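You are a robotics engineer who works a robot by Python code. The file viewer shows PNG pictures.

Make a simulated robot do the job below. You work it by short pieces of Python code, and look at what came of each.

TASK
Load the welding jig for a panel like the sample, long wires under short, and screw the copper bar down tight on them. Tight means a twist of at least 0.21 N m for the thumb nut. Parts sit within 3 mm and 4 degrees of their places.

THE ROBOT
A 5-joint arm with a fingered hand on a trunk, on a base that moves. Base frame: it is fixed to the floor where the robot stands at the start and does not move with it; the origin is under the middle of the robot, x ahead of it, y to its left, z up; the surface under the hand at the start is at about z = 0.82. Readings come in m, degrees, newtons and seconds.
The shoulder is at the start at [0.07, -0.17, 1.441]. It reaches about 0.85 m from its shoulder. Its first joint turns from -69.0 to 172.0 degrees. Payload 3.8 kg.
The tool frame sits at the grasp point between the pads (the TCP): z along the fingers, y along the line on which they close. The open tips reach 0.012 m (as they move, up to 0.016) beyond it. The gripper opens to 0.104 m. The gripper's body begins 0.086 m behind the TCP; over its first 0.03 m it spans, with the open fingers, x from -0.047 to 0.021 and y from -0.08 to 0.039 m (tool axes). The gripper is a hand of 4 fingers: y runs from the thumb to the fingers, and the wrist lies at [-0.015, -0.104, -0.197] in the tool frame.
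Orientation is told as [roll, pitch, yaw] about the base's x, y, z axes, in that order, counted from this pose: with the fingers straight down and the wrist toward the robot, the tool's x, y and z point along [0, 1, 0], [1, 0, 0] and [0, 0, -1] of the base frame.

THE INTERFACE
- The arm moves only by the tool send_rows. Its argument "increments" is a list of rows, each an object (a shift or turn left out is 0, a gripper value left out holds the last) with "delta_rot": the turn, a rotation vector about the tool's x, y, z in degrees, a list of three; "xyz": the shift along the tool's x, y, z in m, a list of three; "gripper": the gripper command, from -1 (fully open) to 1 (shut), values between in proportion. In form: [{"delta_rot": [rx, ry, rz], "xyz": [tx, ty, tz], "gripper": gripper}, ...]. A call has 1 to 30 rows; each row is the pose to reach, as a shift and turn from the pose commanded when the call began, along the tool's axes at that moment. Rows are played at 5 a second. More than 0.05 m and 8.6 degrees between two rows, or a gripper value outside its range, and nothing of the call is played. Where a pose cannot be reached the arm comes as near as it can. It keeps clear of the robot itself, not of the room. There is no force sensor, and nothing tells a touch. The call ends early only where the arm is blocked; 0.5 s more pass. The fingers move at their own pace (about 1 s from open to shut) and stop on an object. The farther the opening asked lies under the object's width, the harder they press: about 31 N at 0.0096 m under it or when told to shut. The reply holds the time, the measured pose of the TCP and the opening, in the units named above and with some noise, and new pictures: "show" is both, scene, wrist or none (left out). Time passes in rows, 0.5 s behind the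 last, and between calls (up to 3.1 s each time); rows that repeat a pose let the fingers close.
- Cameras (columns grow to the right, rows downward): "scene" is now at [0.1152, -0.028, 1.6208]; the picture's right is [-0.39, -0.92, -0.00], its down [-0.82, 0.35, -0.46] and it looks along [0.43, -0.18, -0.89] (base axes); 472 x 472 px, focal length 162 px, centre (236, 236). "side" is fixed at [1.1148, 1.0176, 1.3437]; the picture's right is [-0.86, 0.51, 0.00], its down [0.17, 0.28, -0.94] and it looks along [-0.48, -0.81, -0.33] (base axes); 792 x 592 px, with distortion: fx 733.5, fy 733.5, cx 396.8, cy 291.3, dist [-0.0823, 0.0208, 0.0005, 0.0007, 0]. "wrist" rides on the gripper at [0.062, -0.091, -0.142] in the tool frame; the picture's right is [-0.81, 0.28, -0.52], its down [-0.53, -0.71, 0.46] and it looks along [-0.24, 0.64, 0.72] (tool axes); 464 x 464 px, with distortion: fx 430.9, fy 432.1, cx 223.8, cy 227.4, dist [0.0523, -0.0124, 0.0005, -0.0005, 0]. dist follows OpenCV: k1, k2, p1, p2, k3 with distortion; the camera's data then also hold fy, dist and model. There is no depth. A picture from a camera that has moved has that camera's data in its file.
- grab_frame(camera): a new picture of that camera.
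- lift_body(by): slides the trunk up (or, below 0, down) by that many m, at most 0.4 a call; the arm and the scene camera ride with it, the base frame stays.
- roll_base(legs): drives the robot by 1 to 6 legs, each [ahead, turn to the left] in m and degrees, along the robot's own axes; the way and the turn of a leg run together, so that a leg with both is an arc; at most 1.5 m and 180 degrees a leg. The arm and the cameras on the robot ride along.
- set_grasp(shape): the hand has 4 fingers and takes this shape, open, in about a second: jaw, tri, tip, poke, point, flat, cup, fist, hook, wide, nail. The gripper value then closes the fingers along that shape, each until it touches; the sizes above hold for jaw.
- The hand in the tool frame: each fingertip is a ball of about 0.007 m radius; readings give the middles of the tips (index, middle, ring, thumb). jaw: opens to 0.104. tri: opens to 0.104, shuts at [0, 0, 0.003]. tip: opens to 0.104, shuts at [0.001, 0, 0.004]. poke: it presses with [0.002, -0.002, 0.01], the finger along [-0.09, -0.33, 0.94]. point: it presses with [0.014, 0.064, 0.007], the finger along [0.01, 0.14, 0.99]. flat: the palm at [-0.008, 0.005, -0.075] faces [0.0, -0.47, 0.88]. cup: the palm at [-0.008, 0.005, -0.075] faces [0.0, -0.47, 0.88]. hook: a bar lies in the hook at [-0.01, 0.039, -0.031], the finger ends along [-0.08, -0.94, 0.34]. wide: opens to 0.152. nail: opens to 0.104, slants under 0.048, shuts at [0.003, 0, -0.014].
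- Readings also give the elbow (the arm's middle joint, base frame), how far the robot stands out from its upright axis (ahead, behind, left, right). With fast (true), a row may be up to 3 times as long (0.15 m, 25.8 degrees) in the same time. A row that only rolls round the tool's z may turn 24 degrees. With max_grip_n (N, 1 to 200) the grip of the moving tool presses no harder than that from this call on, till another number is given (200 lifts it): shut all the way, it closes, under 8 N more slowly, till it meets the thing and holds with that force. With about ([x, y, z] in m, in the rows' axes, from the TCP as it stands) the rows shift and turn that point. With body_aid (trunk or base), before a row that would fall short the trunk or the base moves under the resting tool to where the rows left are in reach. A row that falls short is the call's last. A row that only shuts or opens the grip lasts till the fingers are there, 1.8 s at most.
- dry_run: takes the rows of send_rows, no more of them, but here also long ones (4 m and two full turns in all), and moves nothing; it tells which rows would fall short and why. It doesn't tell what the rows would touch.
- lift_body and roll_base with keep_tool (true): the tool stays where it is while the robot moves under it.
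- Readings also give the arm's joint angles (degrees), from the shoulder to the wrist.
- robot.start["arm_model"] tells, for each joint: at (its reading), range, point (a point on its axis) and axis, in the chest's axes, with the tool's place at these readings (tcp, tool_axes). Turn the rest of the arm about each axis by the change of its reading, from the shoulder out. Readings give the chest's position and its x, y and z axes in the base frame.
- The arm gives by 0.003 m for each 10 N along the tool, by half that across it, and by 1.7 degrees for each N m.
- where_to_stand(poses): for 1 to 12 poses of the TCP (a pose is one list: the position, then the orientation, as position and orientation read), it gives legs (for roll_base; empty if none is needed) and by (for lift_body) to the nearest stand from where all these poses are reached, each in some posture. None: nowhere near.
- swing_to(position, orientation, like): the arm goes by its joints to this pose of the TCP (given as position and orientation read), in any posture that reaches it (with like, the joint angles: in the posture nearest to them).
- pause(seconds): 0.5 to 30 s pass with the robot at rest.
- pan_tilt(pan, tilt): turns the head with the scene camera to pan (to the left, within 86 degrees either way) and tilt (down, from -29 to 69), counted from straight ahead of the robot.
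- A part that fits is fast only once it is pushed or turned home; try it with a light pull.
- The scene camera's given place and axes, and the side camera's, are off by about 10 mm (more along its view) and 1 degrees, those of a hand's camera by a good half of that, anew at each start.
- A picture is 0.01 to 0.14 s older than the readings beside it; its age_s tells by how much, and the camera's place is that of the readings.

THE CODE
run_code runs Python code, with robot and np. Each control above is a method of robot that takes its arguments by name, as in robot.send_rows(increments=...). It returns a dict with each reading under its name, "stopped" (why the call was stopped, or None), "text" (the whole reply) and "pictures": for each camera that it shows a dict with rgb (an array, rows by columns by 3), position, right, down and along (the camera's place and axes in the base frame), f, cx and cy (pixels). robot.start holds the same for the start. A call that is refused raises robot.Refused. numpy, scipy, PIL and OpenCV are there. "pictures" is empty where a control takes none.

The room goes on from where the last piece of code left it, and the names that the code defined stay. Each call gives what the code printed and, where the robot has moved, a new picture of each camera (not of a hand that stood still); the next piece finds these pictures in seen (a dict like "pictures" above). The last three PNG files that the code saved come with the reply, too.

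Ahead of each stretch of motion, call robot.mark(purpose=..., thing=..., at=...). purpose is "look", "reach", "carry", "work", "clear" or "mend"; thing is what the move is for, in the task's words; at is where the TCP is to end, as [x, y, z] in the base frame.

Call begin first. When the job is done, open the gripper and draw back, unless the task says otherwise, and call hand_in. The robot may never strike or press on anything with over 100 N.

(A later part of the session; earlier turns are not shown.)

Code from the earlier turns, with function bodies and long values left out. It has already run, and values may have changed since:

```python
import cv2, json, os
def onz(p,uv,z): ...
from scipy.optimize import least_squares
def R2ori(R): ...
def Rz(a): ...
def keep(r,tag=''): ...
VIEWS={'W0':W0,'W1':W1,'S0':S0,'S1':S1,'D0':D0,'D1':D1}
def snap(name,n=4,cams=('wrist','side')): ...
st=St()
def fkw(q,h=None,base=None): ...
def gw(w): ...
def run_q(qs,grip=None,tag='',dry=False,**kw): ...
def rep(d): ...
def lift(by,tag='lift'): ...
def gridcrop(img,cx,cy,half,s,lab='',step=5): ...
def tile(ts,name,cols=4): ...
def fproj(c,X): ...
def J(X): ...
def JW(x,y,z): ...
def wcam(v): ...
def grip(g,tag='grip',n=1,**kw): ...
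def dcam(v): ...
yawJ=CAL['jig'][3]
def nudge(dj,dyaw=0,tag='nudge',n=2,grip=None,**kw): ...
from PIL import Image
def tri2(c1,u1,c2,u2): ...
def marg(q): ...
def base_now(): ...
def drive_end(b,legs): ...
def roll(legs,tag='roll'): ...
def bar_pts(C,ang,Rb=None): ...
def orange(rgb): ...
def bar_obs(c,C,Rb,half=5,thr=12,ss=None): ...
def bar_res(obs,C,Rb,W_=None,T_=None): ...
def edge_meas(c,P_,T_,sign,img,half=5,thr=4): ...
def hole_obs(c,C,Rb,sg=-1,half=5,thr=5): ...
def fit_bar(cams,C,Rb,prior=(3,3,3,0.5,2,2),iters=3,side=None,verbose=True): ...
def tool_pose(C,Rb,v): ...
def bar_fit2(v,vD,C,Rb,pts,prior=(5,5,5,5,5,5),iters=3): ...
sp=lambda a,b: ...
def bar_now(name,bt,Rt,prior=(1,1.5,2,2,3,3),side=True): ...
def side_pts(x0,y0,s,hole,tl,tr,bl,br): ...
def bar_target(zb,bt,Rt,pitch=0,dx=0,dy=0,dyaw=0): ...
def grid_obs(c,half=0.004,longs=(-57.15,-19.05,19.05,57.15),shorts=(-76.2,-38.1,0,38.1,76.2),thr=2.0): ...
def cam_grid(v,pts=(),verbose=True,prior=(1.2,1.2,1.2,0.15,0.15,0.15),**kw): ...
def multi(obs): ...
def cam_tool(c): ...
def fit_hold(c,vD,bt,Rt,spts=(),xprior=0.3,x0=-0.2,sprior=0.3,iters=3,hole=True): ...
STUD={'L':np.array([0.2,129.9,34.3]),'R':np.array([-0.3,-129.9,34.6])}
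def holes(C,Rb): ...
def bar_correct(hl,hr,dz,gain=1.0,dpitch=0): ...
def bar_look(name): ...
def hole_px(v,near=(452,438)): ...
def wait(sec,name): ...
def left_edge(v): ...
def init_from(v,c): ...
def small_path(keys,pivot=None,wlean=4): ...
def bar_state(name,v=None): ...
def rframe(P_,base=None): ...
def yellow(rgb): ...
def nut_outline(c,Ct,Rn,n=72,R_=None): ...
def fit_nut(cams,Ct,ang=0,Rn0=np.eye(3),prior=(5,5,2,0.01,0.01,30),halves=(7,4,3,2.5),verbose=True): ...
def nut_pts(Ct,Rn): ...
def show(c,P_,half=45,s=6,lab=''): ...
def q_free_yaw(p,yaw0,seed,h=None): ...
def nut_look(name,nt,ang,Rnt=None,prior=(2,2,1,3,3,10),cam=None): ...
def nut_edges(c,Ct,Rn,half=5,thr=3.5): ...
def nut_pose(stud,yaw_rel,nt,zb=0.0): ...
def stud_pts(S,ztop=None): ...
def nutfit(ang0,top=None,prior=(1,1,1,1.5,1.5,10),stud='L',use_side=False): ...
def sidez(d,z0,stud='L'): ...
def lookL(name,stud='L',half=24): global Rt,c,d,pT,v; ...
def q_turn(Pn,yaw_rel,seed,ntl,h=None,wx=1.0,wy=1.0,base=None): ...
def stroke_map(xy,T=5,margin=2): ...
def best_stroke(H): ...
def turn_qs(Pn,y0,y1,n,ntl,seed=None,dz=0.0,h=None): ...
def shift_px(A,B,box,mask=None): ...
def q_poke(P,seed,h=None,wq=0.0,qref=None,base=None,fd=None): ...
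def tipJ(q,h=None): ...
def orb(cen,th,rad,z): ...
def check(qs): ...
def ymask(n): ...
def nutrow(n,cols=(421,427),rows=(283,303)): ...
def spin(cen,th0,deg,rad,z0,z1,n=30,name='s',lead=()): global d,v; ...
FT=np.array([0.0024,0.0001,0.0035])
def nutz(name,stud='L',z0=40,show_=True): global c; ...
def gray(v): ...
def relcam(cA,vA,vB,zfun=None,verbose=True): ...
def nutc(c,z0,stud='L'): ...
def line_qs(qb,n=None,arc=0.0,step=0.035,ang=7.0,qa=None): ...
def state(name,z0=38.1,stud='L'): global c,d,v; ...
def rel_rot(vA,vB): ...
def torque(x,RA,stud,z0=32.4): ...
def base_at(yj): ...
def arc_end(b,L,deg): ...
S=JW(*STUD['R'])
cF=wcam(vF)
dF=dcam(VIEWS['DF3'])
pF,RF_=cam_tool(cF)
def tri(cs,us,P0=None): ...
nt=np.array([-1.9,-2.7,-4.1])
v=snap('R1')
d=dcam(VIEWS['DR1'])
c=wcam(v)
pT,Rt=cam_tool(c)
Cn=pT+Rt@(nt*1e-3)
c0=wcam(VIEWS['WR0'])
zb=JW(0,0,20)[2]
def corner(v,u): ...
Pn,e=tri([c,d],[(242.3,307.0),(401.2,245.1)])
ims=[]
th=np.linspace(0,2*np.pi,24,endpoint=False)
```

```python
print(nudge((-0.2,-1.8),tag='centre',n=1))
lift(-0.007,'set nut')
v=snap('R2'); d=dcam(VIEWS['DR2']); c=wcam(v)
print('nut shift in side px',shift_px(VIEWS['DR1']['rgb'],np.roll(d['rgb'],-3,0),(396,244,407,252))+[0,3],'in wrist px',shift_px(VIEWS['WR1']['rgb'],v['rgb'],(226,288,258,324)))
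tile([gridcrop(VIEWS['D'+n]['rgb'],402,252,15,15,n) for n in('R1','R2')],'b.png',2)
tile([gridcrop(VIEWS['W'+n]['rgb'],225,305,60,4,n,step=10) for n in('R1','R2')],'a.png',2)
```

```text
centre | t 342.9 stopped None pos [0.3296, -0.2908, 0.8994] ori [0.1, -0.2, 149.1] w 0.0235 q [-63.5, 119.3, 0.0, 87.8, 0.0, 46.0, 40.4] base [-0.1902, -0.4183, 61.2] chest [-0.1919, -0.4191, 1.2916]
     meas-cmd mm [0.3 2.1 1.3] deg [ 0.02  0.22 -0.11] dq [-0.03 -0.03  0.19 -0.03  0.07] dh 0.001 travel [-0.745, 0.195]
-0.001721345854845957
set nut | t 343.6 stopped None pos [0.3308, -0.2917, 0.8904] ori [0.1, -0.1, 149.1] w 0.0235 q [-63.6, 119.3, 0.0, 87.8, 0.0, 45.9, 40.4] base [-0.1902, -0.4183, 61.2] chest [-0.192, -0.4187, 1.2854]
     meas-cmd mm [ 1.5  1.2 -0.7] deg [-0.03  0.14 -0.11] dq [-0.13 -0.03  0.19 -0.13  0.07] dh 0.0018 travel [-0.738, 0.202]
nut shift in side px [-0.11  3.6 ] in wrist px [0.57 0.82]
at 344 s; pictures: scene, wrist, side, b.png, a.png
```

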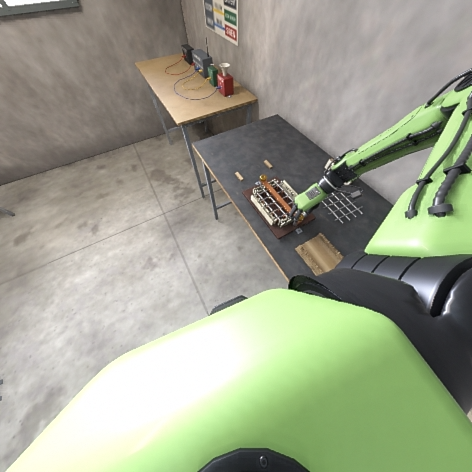

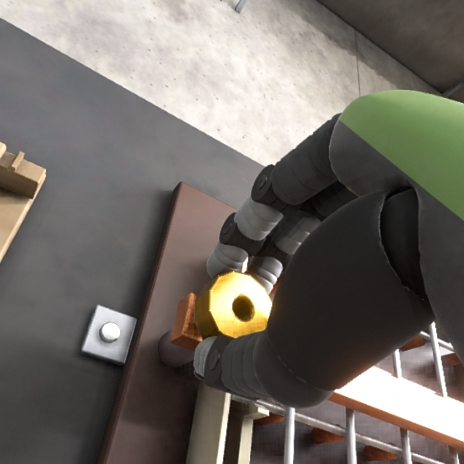

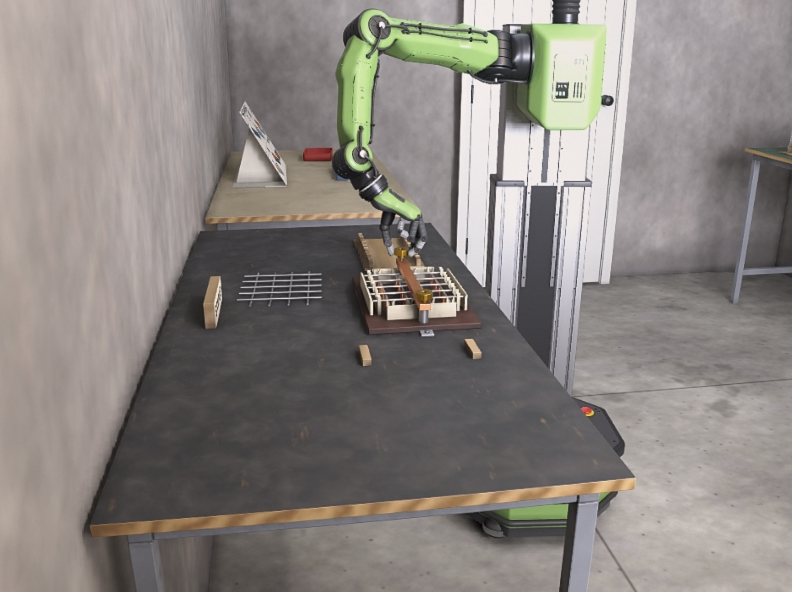

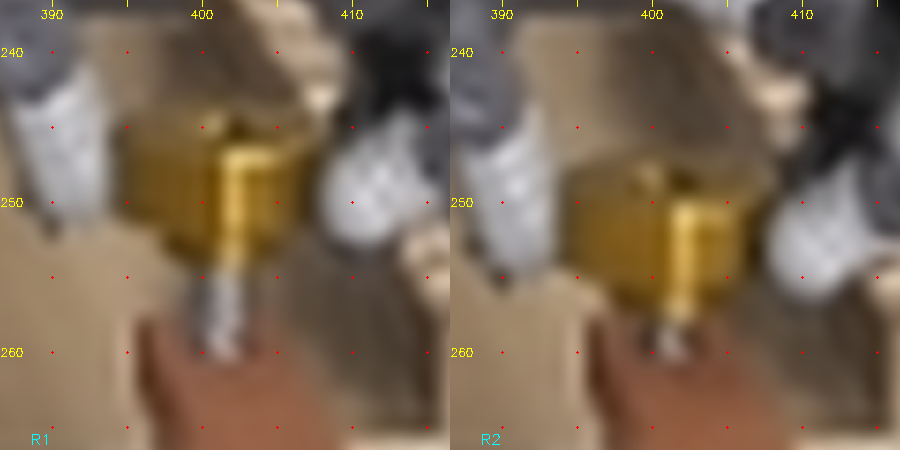

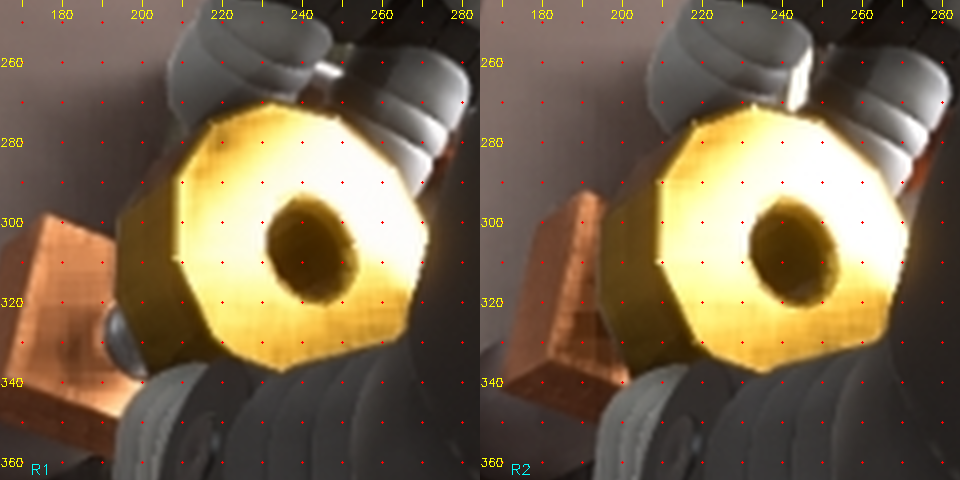

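```python
robot.mark(purpose='work',thing='thumb nut',at=[float(x) for x in fkw(st.q)[0]-[0,0,0.004]])
lift(-0.0043,'seat on thread'); v=snap('R3')
ntR=np.array([-1.9,-2.5,1.9])*1e-3; p,R=fkw(st.q); PnR=p+R@ntR; y_now=R2ori(R)[2]-st.base[2]; print(J(PnR),y_now)
qs=turn_qs(PnR,y_now,y_now-33,6,ntR); check(qs)
r=run_q(qs,tag='start thread'); print([l for l in r['text'].split('\n') if 'reach' in l],r['fingertips']); v=snap('R4')
lift(0.005,'light pull'); v=snap('R5')
Dd=lambda n:VIEWS['D'+n]['rgb']
print('R2-3 nut',shift_px(Dd('R2'),Dd('R3'),(396,248,407,256)),'R4-5 nut',shift_px(Dd('R4'),Dd('R5'),(395,250,401,257)),'hand',shift_px(Dd('R4'),Dd('R5'),(395,195,415,215)))
tile([gridcrop(Dd(n),402,252,15,15,n) for n in('R2','R3','R4','R5')],'b.png',2)
tile([gridcrop(VIEWS['W'+n]['rgb'],225,305,60,4,n,step=10) for n in('R2','R3','R4','R5')],'a.png',2)
```

```text
seat on thread | t 344.1 stopped None pos [0.3303, -0.2911, 0.889] ori [0.1, 0.0, 149.2] w 0.0243 q [-63.4, 119.4, 0.0, 87.7, 0.0, 46.1, 40.5] base [-0.1902, -0.4183, 61.2] chest [-0.193, -0.4194, 1.2818]
     meas-cmd mm [1.  1.8 2.2] deg [-0.09  0.05 -0.01] dq [0.07 0.07 0.09 0.07 0.17] dh 0.0025 travel [-0.733, 0.207]
[[   0.5866 -132.0727   33.3386]] 88.0
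  tilts [[-0.3, 0.2], [-0.9, 0.5], [-1.6, 1.2], [-2.4, 2.3], [-3.3, 3.7], [-3.9, 5.6]]
  max step mm 0.4 deg 5.8 rows 6
   every row is in reach
start thread | t 345.7 stopped None pos [0.3308, -0.288, 0.8882] ori [5.4, -4.0, 116.1] w 0.0247 q [-55.7, 105.7, 0.0, 92.8, 0.0, 34.3, 63.6] base [-0.1902, -0.4182, 61.2] chest [-0.1927, -0.4196, 1.2813]
     meas-cmd mm [0.9 3.1 1.2] deg [ 0.15 -0.16  0.07] dq [ 0.05 -0.06  0.17 -0.16 -0.12] dh 0.002 travel [-0.733, 0.207]
[] [[0.0102, 0.0149, 0.0044], [-0.0095, 0.0152, 0.0031], [-0.0244, -0.0042, -0.0663], [-0.0002, -0.0233, 0.0031]]
light pull | t 346.4 stopped None pos [0.3307, -0.2894, 0.8906] ori [5.5, -4.1, 115.9] w 0.0239 q [-55.9, 105.4, 0.0, 93.0, 0.0, 33.9, 63.3] base [-0.1902, -0.4182, 61.2] chest [-0.1905, -0.4176, 1.2865]
     meas-cmd mm [ 0.8  1.7 -1.4] deg [ 0.19 -0.02 -0.13] dq [-0.15 -0.36  0.37 -0.56 -0.42] dh 0.0022 travel [-0.738, 0.202]
R2-3 nut [0.08 0.49] R4-5 nut [ 0.06 -0.03] hand [ 0.03 -0.67]
at 346 s; pictures: scene, wrist, side, b.png, a.png
```

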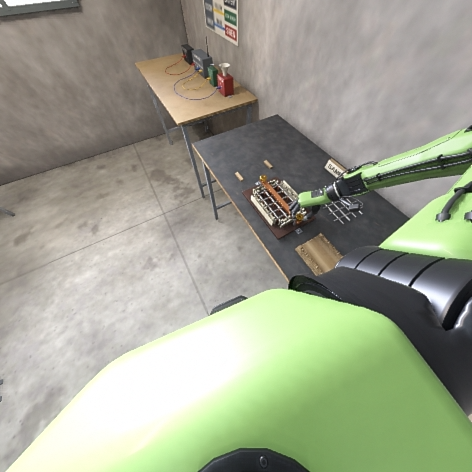

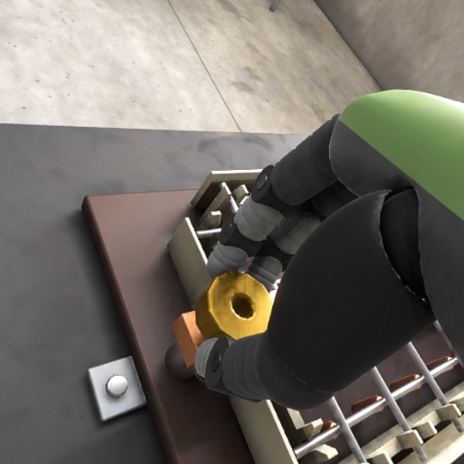

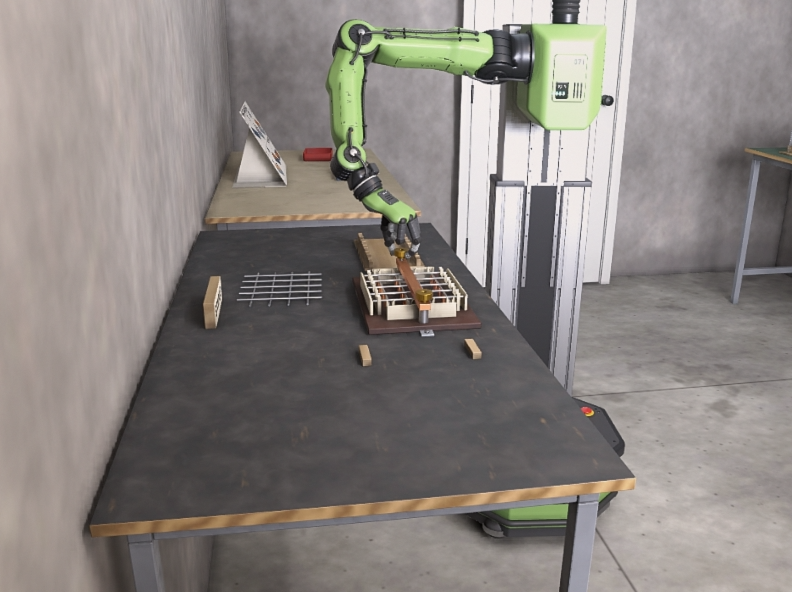

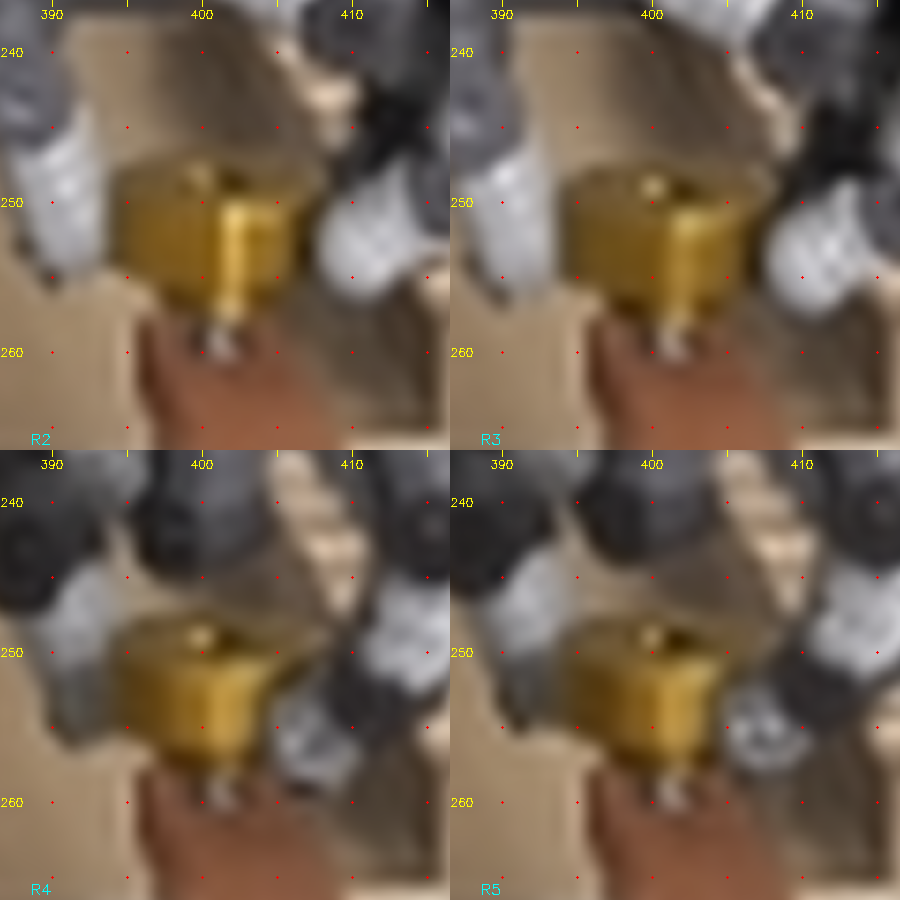

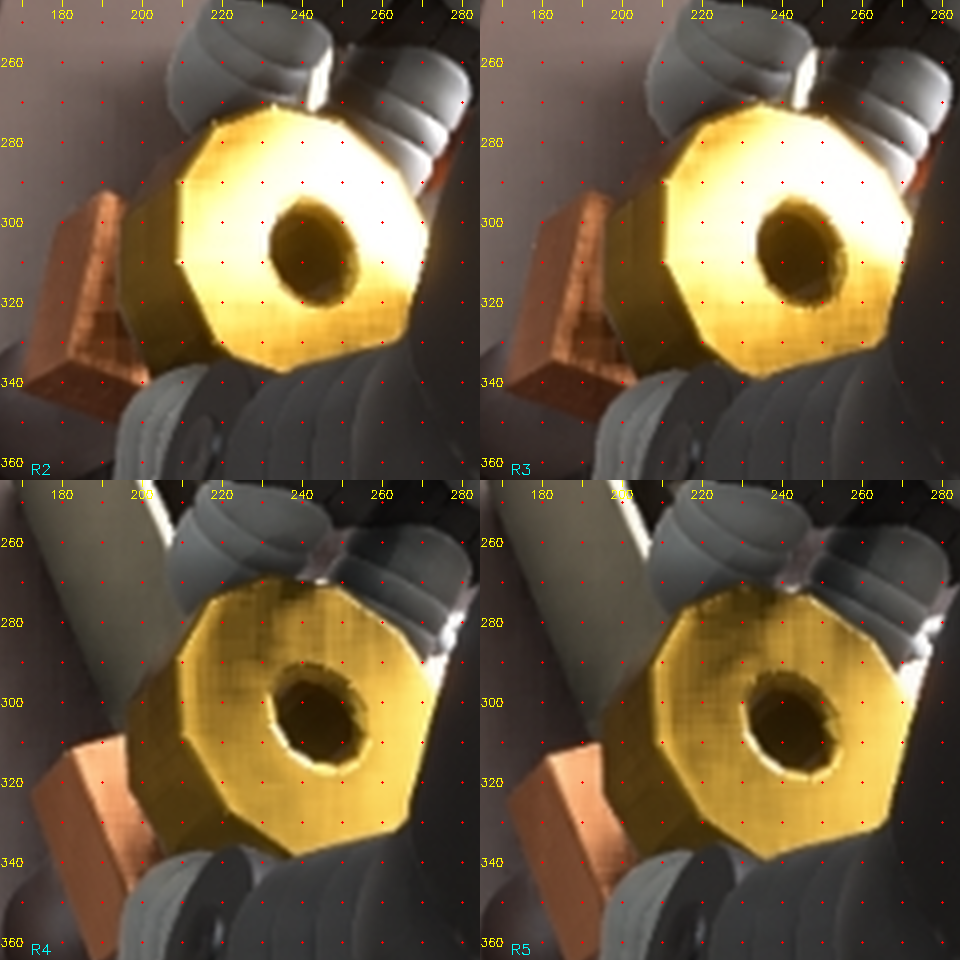

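```python
robot.mark(purpose='clear',thing='thumb nut',at=[float(x) for x in fkw(st.q)[0]+[0,0,0.03]])
grip(gw(0.046),'open',n=1)
lift(0.03,'rise')
r=robot.set_grasp(shape='poke'); rep(keep(r,'poke'))
v=snap('R6'); d=dcam(VIEWS['DR6']); c=wcam(v); C,Rn,an=nutc(c,43.8,'R'); print('tool',J(cam_tool(c)[0]).round(1),'cmd',J(fkw(st.q)[0]).round(1))
Image.fromarray(show(c,nut_pts(C,Rn),60,7)).save('a.png')
cenR=np.array([-0.1,-131.8])
qc=q_poke(JW(*cenR,35),np.array([-46,80,92,30,60.]),wq=0.003); print(qc,R2ori(fkw(qc)[1]))
qA=q_poke(orb(cenR,215,27,54),qc,wq=0.1,qref=qc)
qs=line_qs(qA,ang=8.2)[-5:] if len(line_qs(qA,ang=8.2))<=5 else line_qs(qA,ang=8.2)
print(len(qs),np.array([tipJ(q) for q in qs]).round(1))
```

```text
open | t 347.8 stopped None pos [0.3299, -0.2897, 0.8915] ori [5.5, -4.2, 115.9] w 0.0449 q [-55.8, 105.4, 0.0, 92.9, 0.0, 34.1, 63.4] base [-0.1902, -0.4183, 61.2] chest [-0.192, -0.4192, 1.2856]
     meas-cmd mm [ 0.   1.4 -0.5] deg [ 0.28  0.02 -0.13] dq [-0.05 -0.36  0.27 -0.36 -0.32] dh 0.0013 travel [-0.738, 0.202]
     tips [0.0091, 0.0297, 0.004] [-0.0002, -0.0332, 0.0028]
rise | t 348.6 stopped None pos [0.3295, -0.2897, 0.9227] ori [5.5, -4.2, 115.9] w 0.045 q [-55.8, 105.4, 0.0, 93.0, 0.0, 34.0, 63.4] base [-0.1902, -0.4183, 61.2] chest [-0.1922, -0.4193, 1.3165]
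     meas-cmd mm [-0.4  1.4  0.7] deg [ 0.28  0.02 -0.13] dq [-0.05 -0.36  0.37 -0.46 -0.32] dh 0.0022 travel [-0.768, 0.172]
poke | t 350.2 stopped None pos [0.3305, -0.2878, 0.9209] ori [5.5, -4.2, 115.9] w 0.0 q [-55.7, 105.4, 0.0, 93.0, 0.0, 34.0, 63.5] base [-0.1902, -0.4183, 61.2] chest [-0.1916, -0.4191, 1.316]
     meas-cmd mm [ 0.6  3.3 -1.1] deg [ 0.28  0.02 -0.13] dq [ 0.05 -0.36  0.37 -0.46 -0.22] dh 0.0017 travel [-0.768, 0.172]
  nut top [[   0.45 -129.6    44.51]] tilt [-1.1  0.7] angle 2.2 err 0.53
tool [[  -3.4 -129.3   70.4]] cmd [[  -2.3 -131.7   70.5]]
[-45.0118  77.5506  94.4538  23.6632  62.0961] [  5.4691 -19.2628  89.4611]
5 [[  -7.1 -135.7   65.2]
 [ -11.  -138.7   62.3]
 [ -15.3 -142.    59.1]
 [ -19.4 -145.1   56.1]
 [ -22.2 -147.3   54. ]]
at 350 s; pictures: scene, wrist, side, a.png
```

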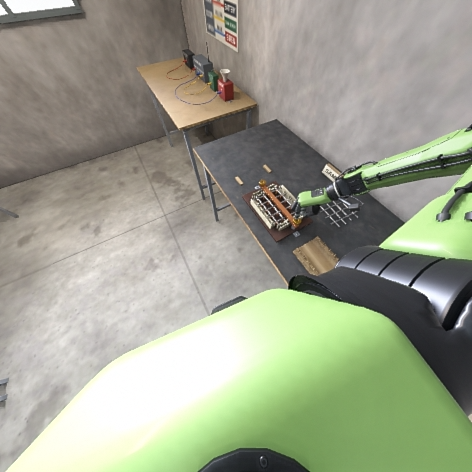

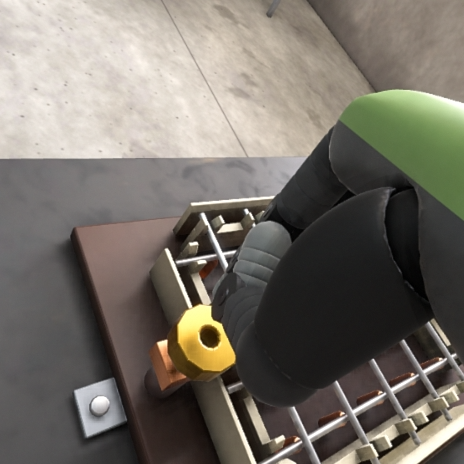

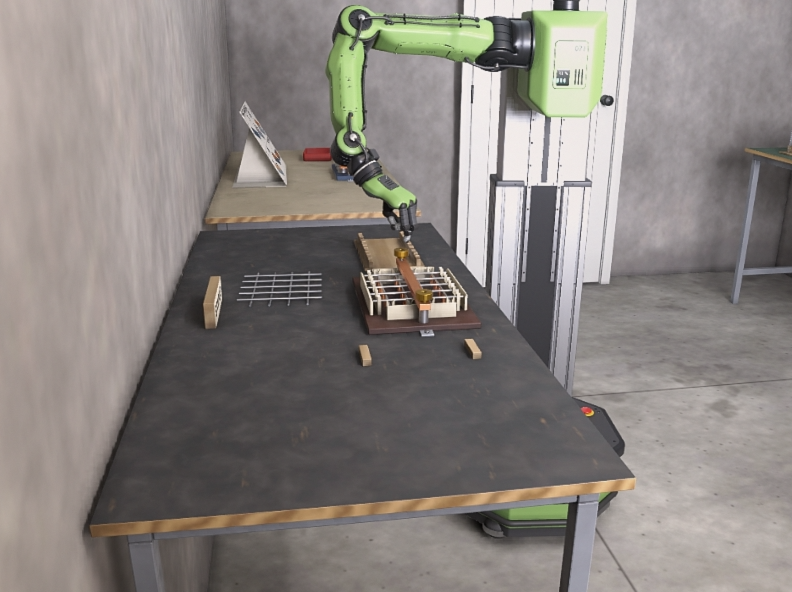

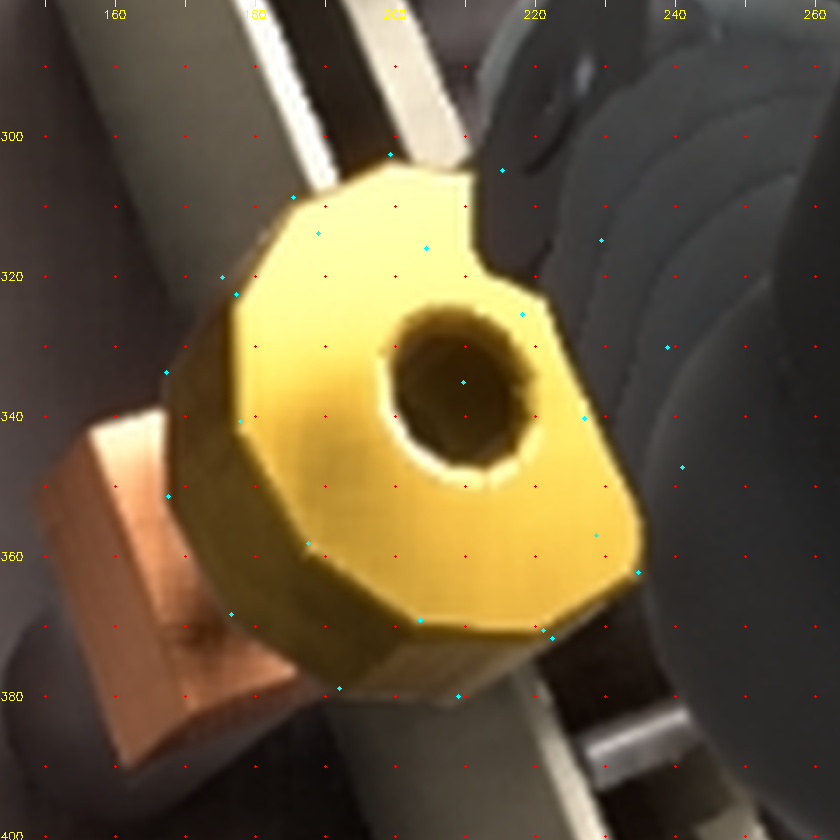

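```python
cenR=np.array([0.5,-132.0])
qA=q_poke(orb(cenR,225,27,54),qc,wq=0.1,qref=qc); qs=list(line_qs(qA,ang=8.2))
qs+=[q_poke(orb(cenR,th,rad,z),qc,wq=0.1,qref=qc) for th,rad,z in [(215,26,43),(198,22,37.5)]+[(175-535*k/22,17.8,37-1.0*k/22) for k in range(23)]]
check(qs)
robot.mark(purpose='work',thing='thumb nut',at=[float(x) for x in fkw(qs[-1])[0]])
r=run_q(qs,tag='spin'); print([l for l in r['text'].split('\n') if 'reach' in l],'finger bent by',((np.array(r['fingertips'][0])-FT)*1e3).round(1))
v=snap('R7'); d=dcam(VIEWS['DR7']); cR7=wcam(v); C,Rn,an=nutc(cR7,43,'R'); print('tool',J(cam_tool(cR7)[0]).round(1),'cmd',J(fkw(st.q)[0]).round(1))
Image.fromarray(show(cR7,nut_pts(C,Rn),60,7)).save('a.png')
tile([gridcrop(Dd(n),402,252,15,15,n) for n in('R6','R7')],'b.png',2)
```

```text
max step mm 11.8 deg 6.1 rows 29
   every row is in reach
spin | t 356.5 stopped None pos [0.3548, -0.2981, 0.8898] ori [5.3, -19.1, 88.5] w 0.0 q [-44.5, 77.7, 0.0, 91.1, 0.0, 26.0, 62.9] base [-0.1901, -0.4182, 61.2] chest [-0.1907, -0.4189, 1.3155]
     meas-cmd mm [ 3.2  2.1 -0.8] deg [-0.13 -0.14 -0.28] dq [-0.02 -0.17 -0.03 -0.33 -0.12] dh 0.0012 travel [-0.768, 0.172]
[] finger bent by [0.  4.2 0.5]
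  nut top [[  -0.05 -129.66   42.6 ]] tilt [ 1.3 -0.1] angle 13.8 err 0.63
tool [[  23.2 -129.6   38.3]] cmd [[  21.3 -132.2   39. ]]
at 357 s; pictures: scene, wrist, side, a.png, b.png
```

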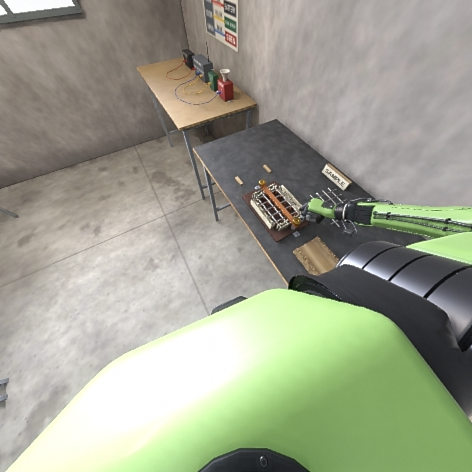

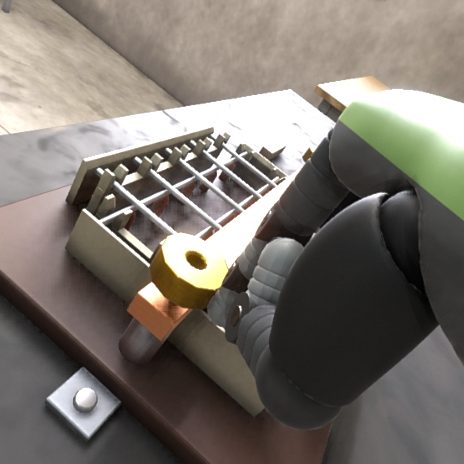

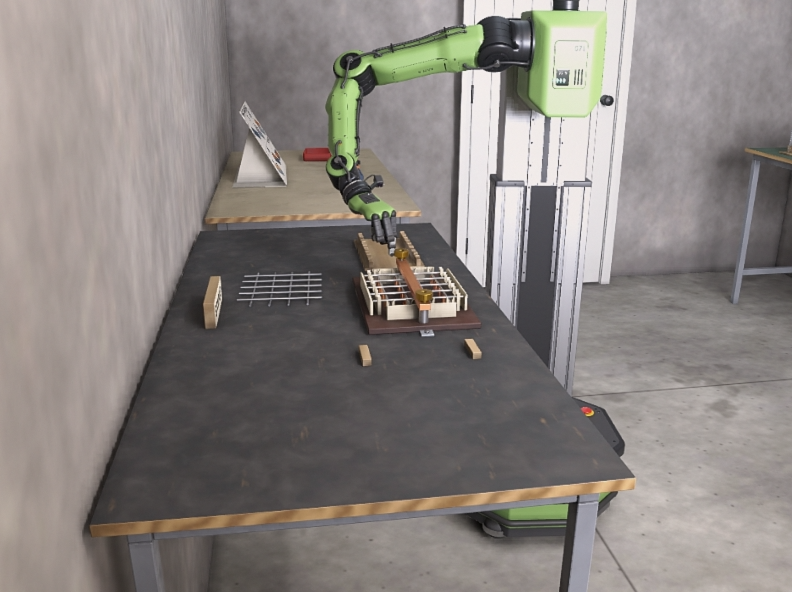

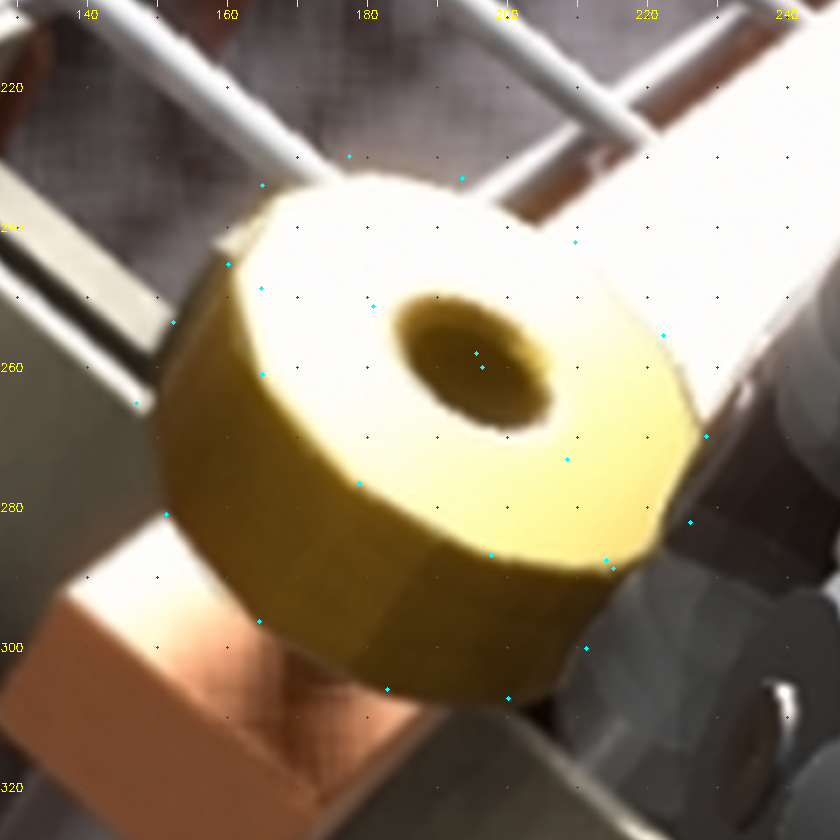

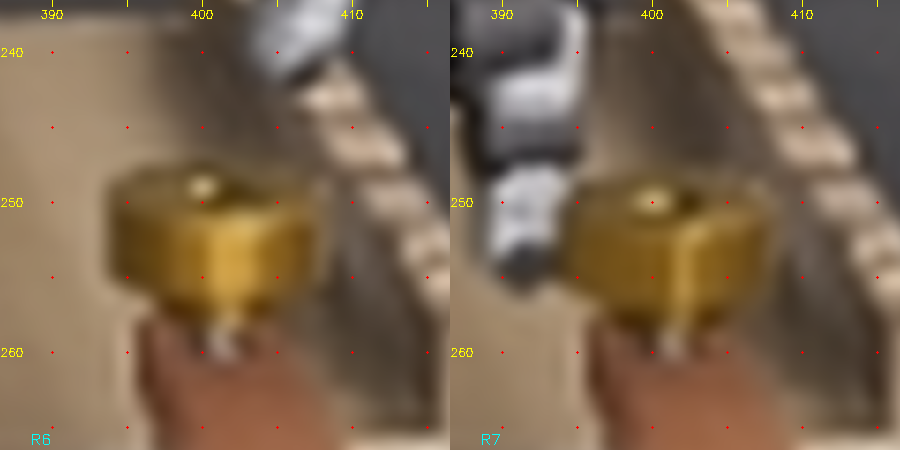

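```python
def holez(n,cam,stud='R'):
    # dark middle of the hole -> height on the stud's axis (relative measure)
    im=VIEWS['W'+n]['rgb'].astype(float); u0=fproj(cam,[JW(STUD[stud][0],STUD[stud][1],40)])[0]; x0,y0=np.round(u0).astype(int)-16
    return im[y0:y0+32,x0:x0+32]
r=spin(cenR,0,720,17.8,36,34.5,name='R8')
cc=relcam(cR7,VIEWS['WR7'],VIEWS['WR8']); C,Rn,an=nutc(cc,40.5,'R')
print('side',shift_px(Dd('R7'),np.roll(Dd('R8'),-1,0),(398,247,409,256))+[0,1])
Image.fromarray(show(cc,nut_pts(C,Rn),60,7)).save('a.png')
tile([gridcrop(Dd(n),402,252,15,15,n) for n in('R7','R8')],'b.png',2)
```

```text
max step mm 7.4 deg 2.9 rows 30
   every row is in reach
spin | t 363.8 stopped None pos [0.3562, -0.2986, 0.8894] ori [5.7, -19.1, 87.7] w 0.0 q [-44.4, 77.5, 0.0, 91.2, 0.0, 25.5, 63.4] base [-0.1902, -0.4183, 61.1] chest [-0.191, -0.4188, 1.3152]
     meas-cmd mm [4.6 1.6 0.3] deg [-0.12  0.24 -0.32] dq [-0.03  0.06 -0.1  -0.2   0.37] dh 0.0009 travel [-0.768, 0.172]
[] finger bent by [ 0.4 -1.7 -1.4]
  rel cam [-0.66  0.56 -0.61  0.04 -0.01  0.04] n 75 med px 0.09
  nut top [[   0.21 -129.95   41.16]] tilt [1.7 0.3] angle 27.6 err 0.57
side [0.07 1.01]
at 364 s; pictures: scene, wrist, side, a.png, b.png
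```

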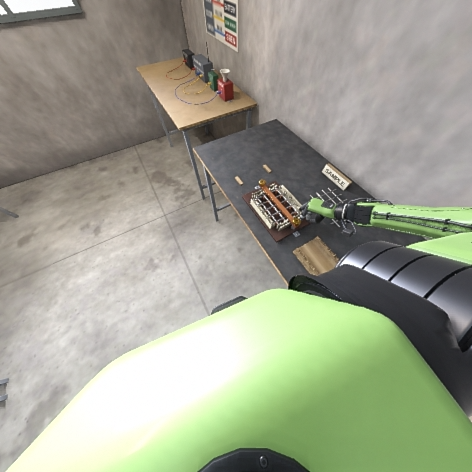

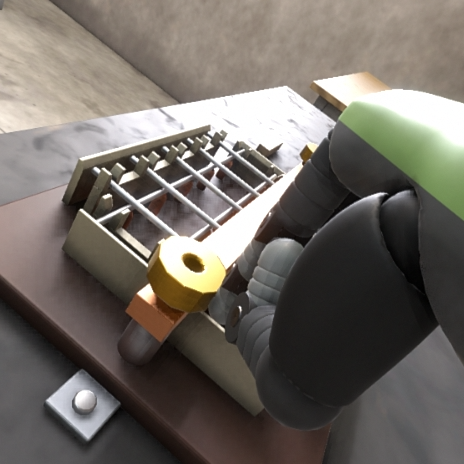

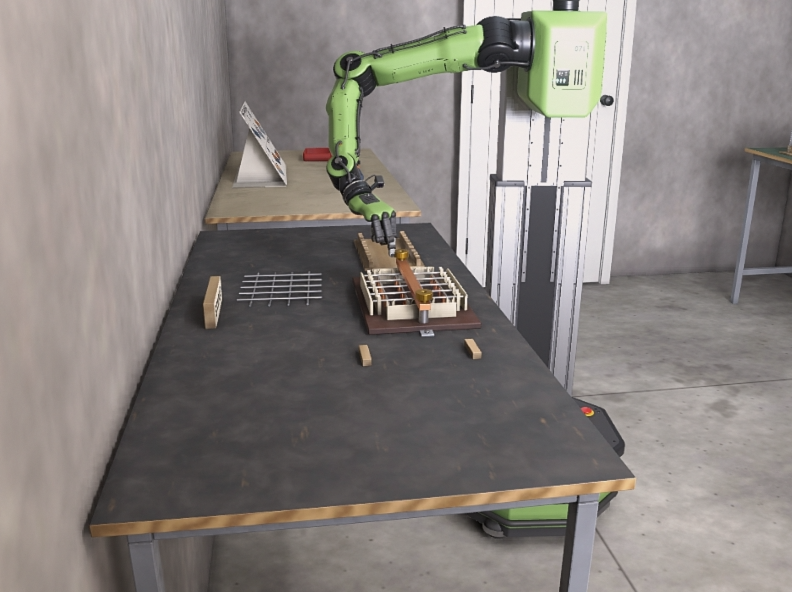

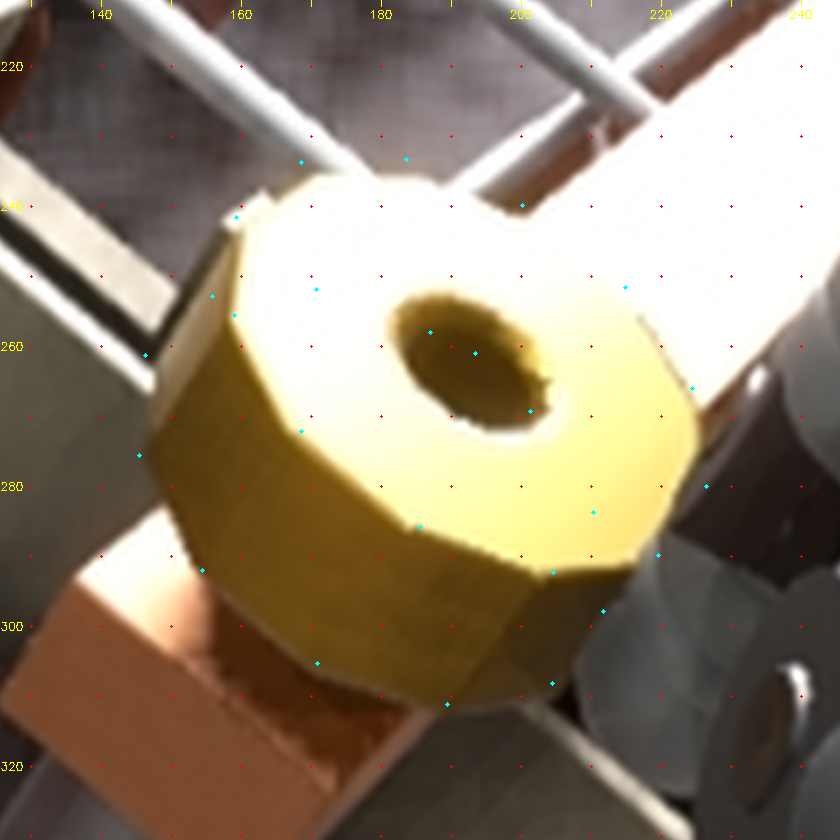

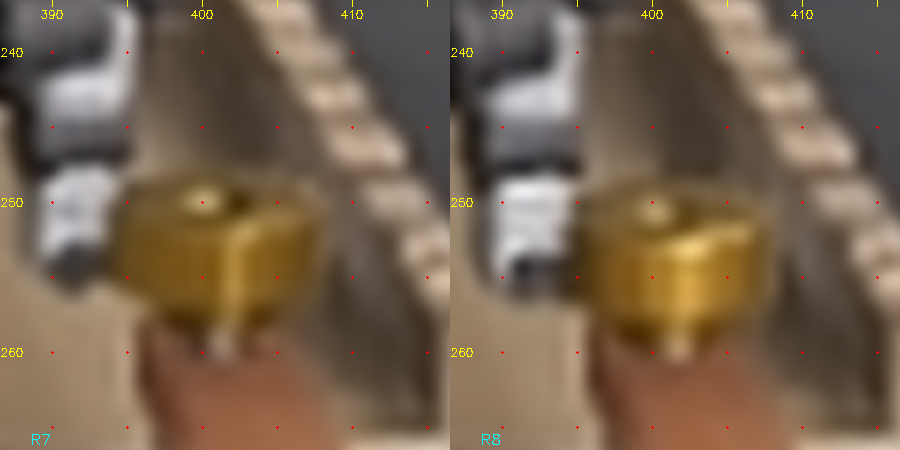

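```python
def hole_px(v,u0):
    f=v['rgb'].astype(float); x0,y0=np.round(u0).astype(int)-18; s=4
    g=cv2.resize(f[y0:y0+36,x0:x0+36,1],None,fx=s,fy=s,interpolation=cv2.INTER_CUBIC); m=(g<190).astype(np.uint8)
    n,lab,stt,cen=cv2.connectedComponentsWithStats(m); k=lab[18*s,18*s]; return (cen[k]+.5)/s-.5+[x0,y0],stt[k,4]/s/s
def hz(n,cam,stud='R'):
    S_=STUD[stud]; u,a=hole_px(VIEWS['W'+n],fproj(cam,[JW(S_[0],S_[1],40)])[0])
    s=least_squares(lambda x:np.r_[fproj(cam,[JW(S_[0]+x[0],S_[1]+x[1],x[2])])[0]-u,x[:2]*6],[0,0,40.]); print('  ',n,'hole',u.round(2),round(a),'z',s.x.round(2)); return s.x[2]
r=spin(cenR,0,720,17.8,34.5,33.5,name='R9')
hz('R7',cR7)
for n in ('R8','R9'): hz(n,relcam(cR7,VIEWS['WR7'],VIEWS['W'+n]))
tile([gridcrop(VIEWS['W'+n]['rgb'],185,275,55,4,n,step=10) for n in('R8','R9')],'a.png',2)
tile([gridcrop(Dd(n),402,252,15,15,n) for n in('R8','R9')],'b.png',2)
```

```text
max step mm 7.4 deg 2.9 rows 30
   every row is in reach
spin | t 370.4 stopped None pos [0.3557, -0.2975, 0.8886] ori [5.7, -19.2, 87.5] w 0.0 q [-44.3, 77.1, 0.0, 91.1, 0.0, 25.5, 63.3] base [-0.1902, -0.4183, 61.1] chest [-0.1912, -0.4191, 1.3152]
     meas-cmd mm [4.1 2.7 0.5] deg [-0.02  0.24 -0.1 ] dq [ 0.   -0.05 -0.32  0.22  0.26] dh 0.0009 travel [-0.768, 0.172]
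[] finger bent by [ 0.4 -1.7 -1.4]
   R7 hole [195.11 259.42] 301 z [ 0.07  0.01 42.06]
  rel cam [-0.66  0.56 -0.61  0.04 -0.01  0.04] n 75 med px 0.09
   R8 hole [192.71 262.42] 303 z [ 0.08  0.01 40.29]
  rel cam [-0.4   0.28 -0.53  0.03 -0.04  0.  ] n 75 med px 0.13
   R9 hole [192.85 262.07] 294 z [ 0.07  0.01 38.76]
at 370 s; pictures: scene, wrist, side, a.png, b.png
```

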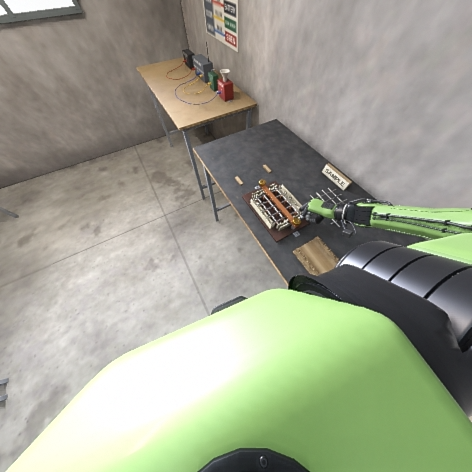

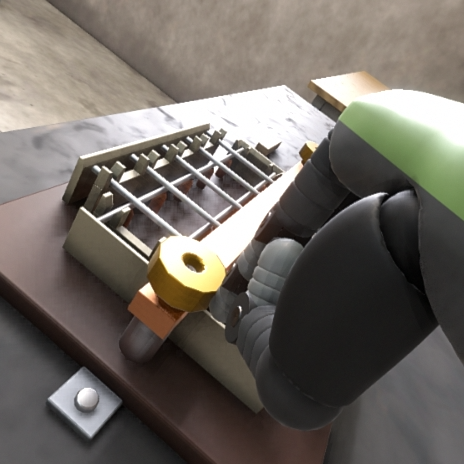

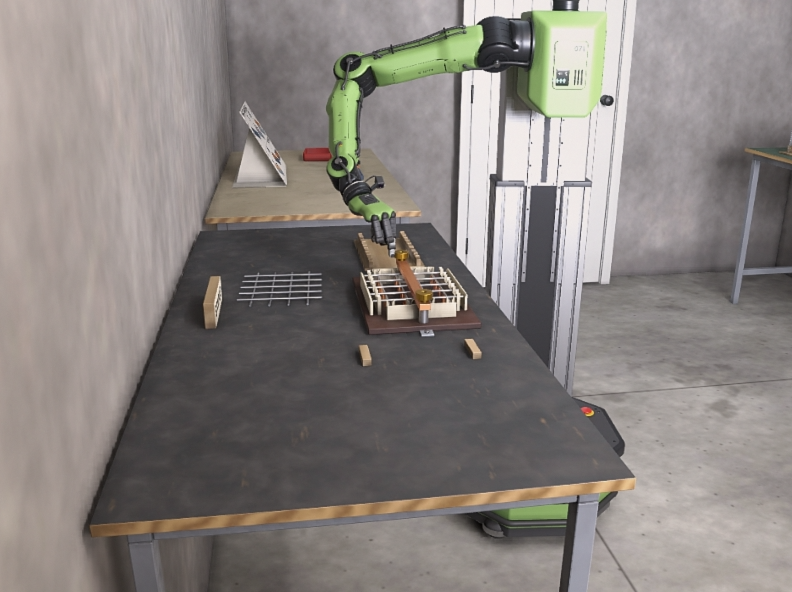

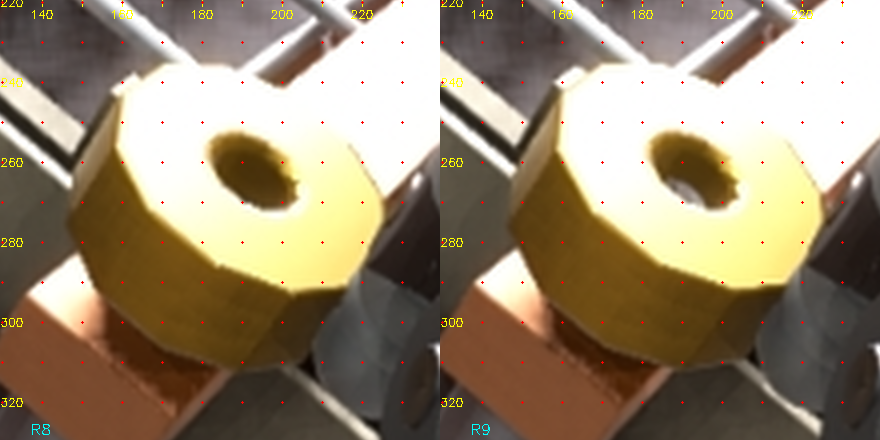

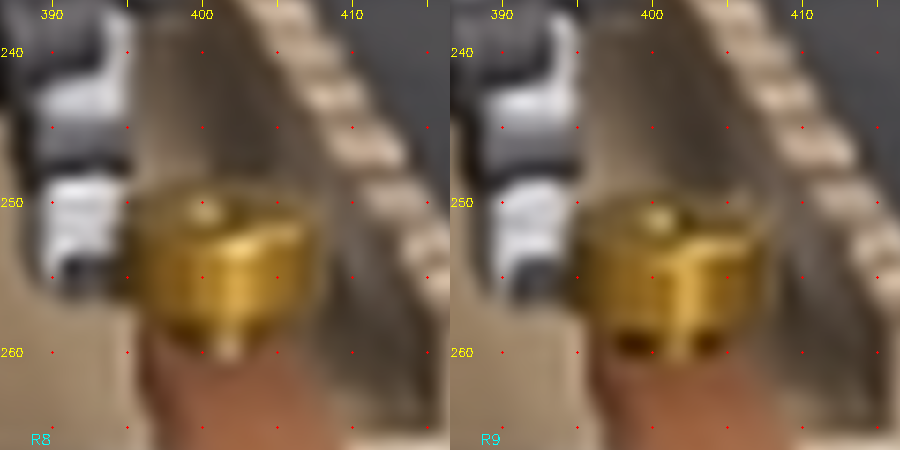

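```python
r=spin(cenR,0,360,17.6,33.5,33.2,n=15,name='R10')
cc=relcam(cR7,VIEWS['WR7'],VIEWS['WR10']); hz('R10',cc); nutc(cc,38.2,'R'); nutc(relcam(cR7,VIEWS['WR7'],VIEWS['WR9']),38.7,'R')
tile([gridcrop(VIEWS['W'+n]['rgb'],int(x),int(y),25,9,n,step=10) for n,x,y in(('R9',193,262),('R10',193,262),('L11',195,260),('L12',196,259))],'a.png',2)
```

```text
max step mm 7.3 deg 2.9 rows 15
   every row is in reach
spin | t 373.3 stopped stopped in row 13: the arm was blocked; the commanded pose is now the measured one pos [0.3279, -0.2731, 0.8804] ori [7.1, -19.7, 81.3] w 0.0 q [-43.1, 72.6, 0.0, 99.6, 0.0, 13.5, 63.7] base [-0.1945, -0.4212, 61.8] chest [-0.1871, -0.4166, 1.3154]
     meas-cmd mm [-23.5  27.1  -7.4] deg [ 0.62  1.5  -5.72] dq [  1.19  -4.47   8.12 -11.63   0.67] dh 0.0011 travel [-0.768, 0.172]
[] finger bent by [-3.5 22.1  3. ]
  rel cam [ 2.08 -3.71  5.44 -0.51  0.07  0.43] n 68 med px 1.6
   R10 hole [254.58 318.56] 1289 z [-0.05  0.01 39.96]
  nut top [[   2.54 -129.3    38.85]] tilt [-2.1  3.2] angle 24.0 err 0.44
  rel cam [-0.4   0.28 -0.53  0.03 -0.04  0.  ] n 75 med px 0.13
  nut top [[   0.13 -130.08   39.7 ]] tilt [1.5 0.2] angle 27.8 err 0.62
at 373 s; pictures: scene, wrist, side, a.png
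```

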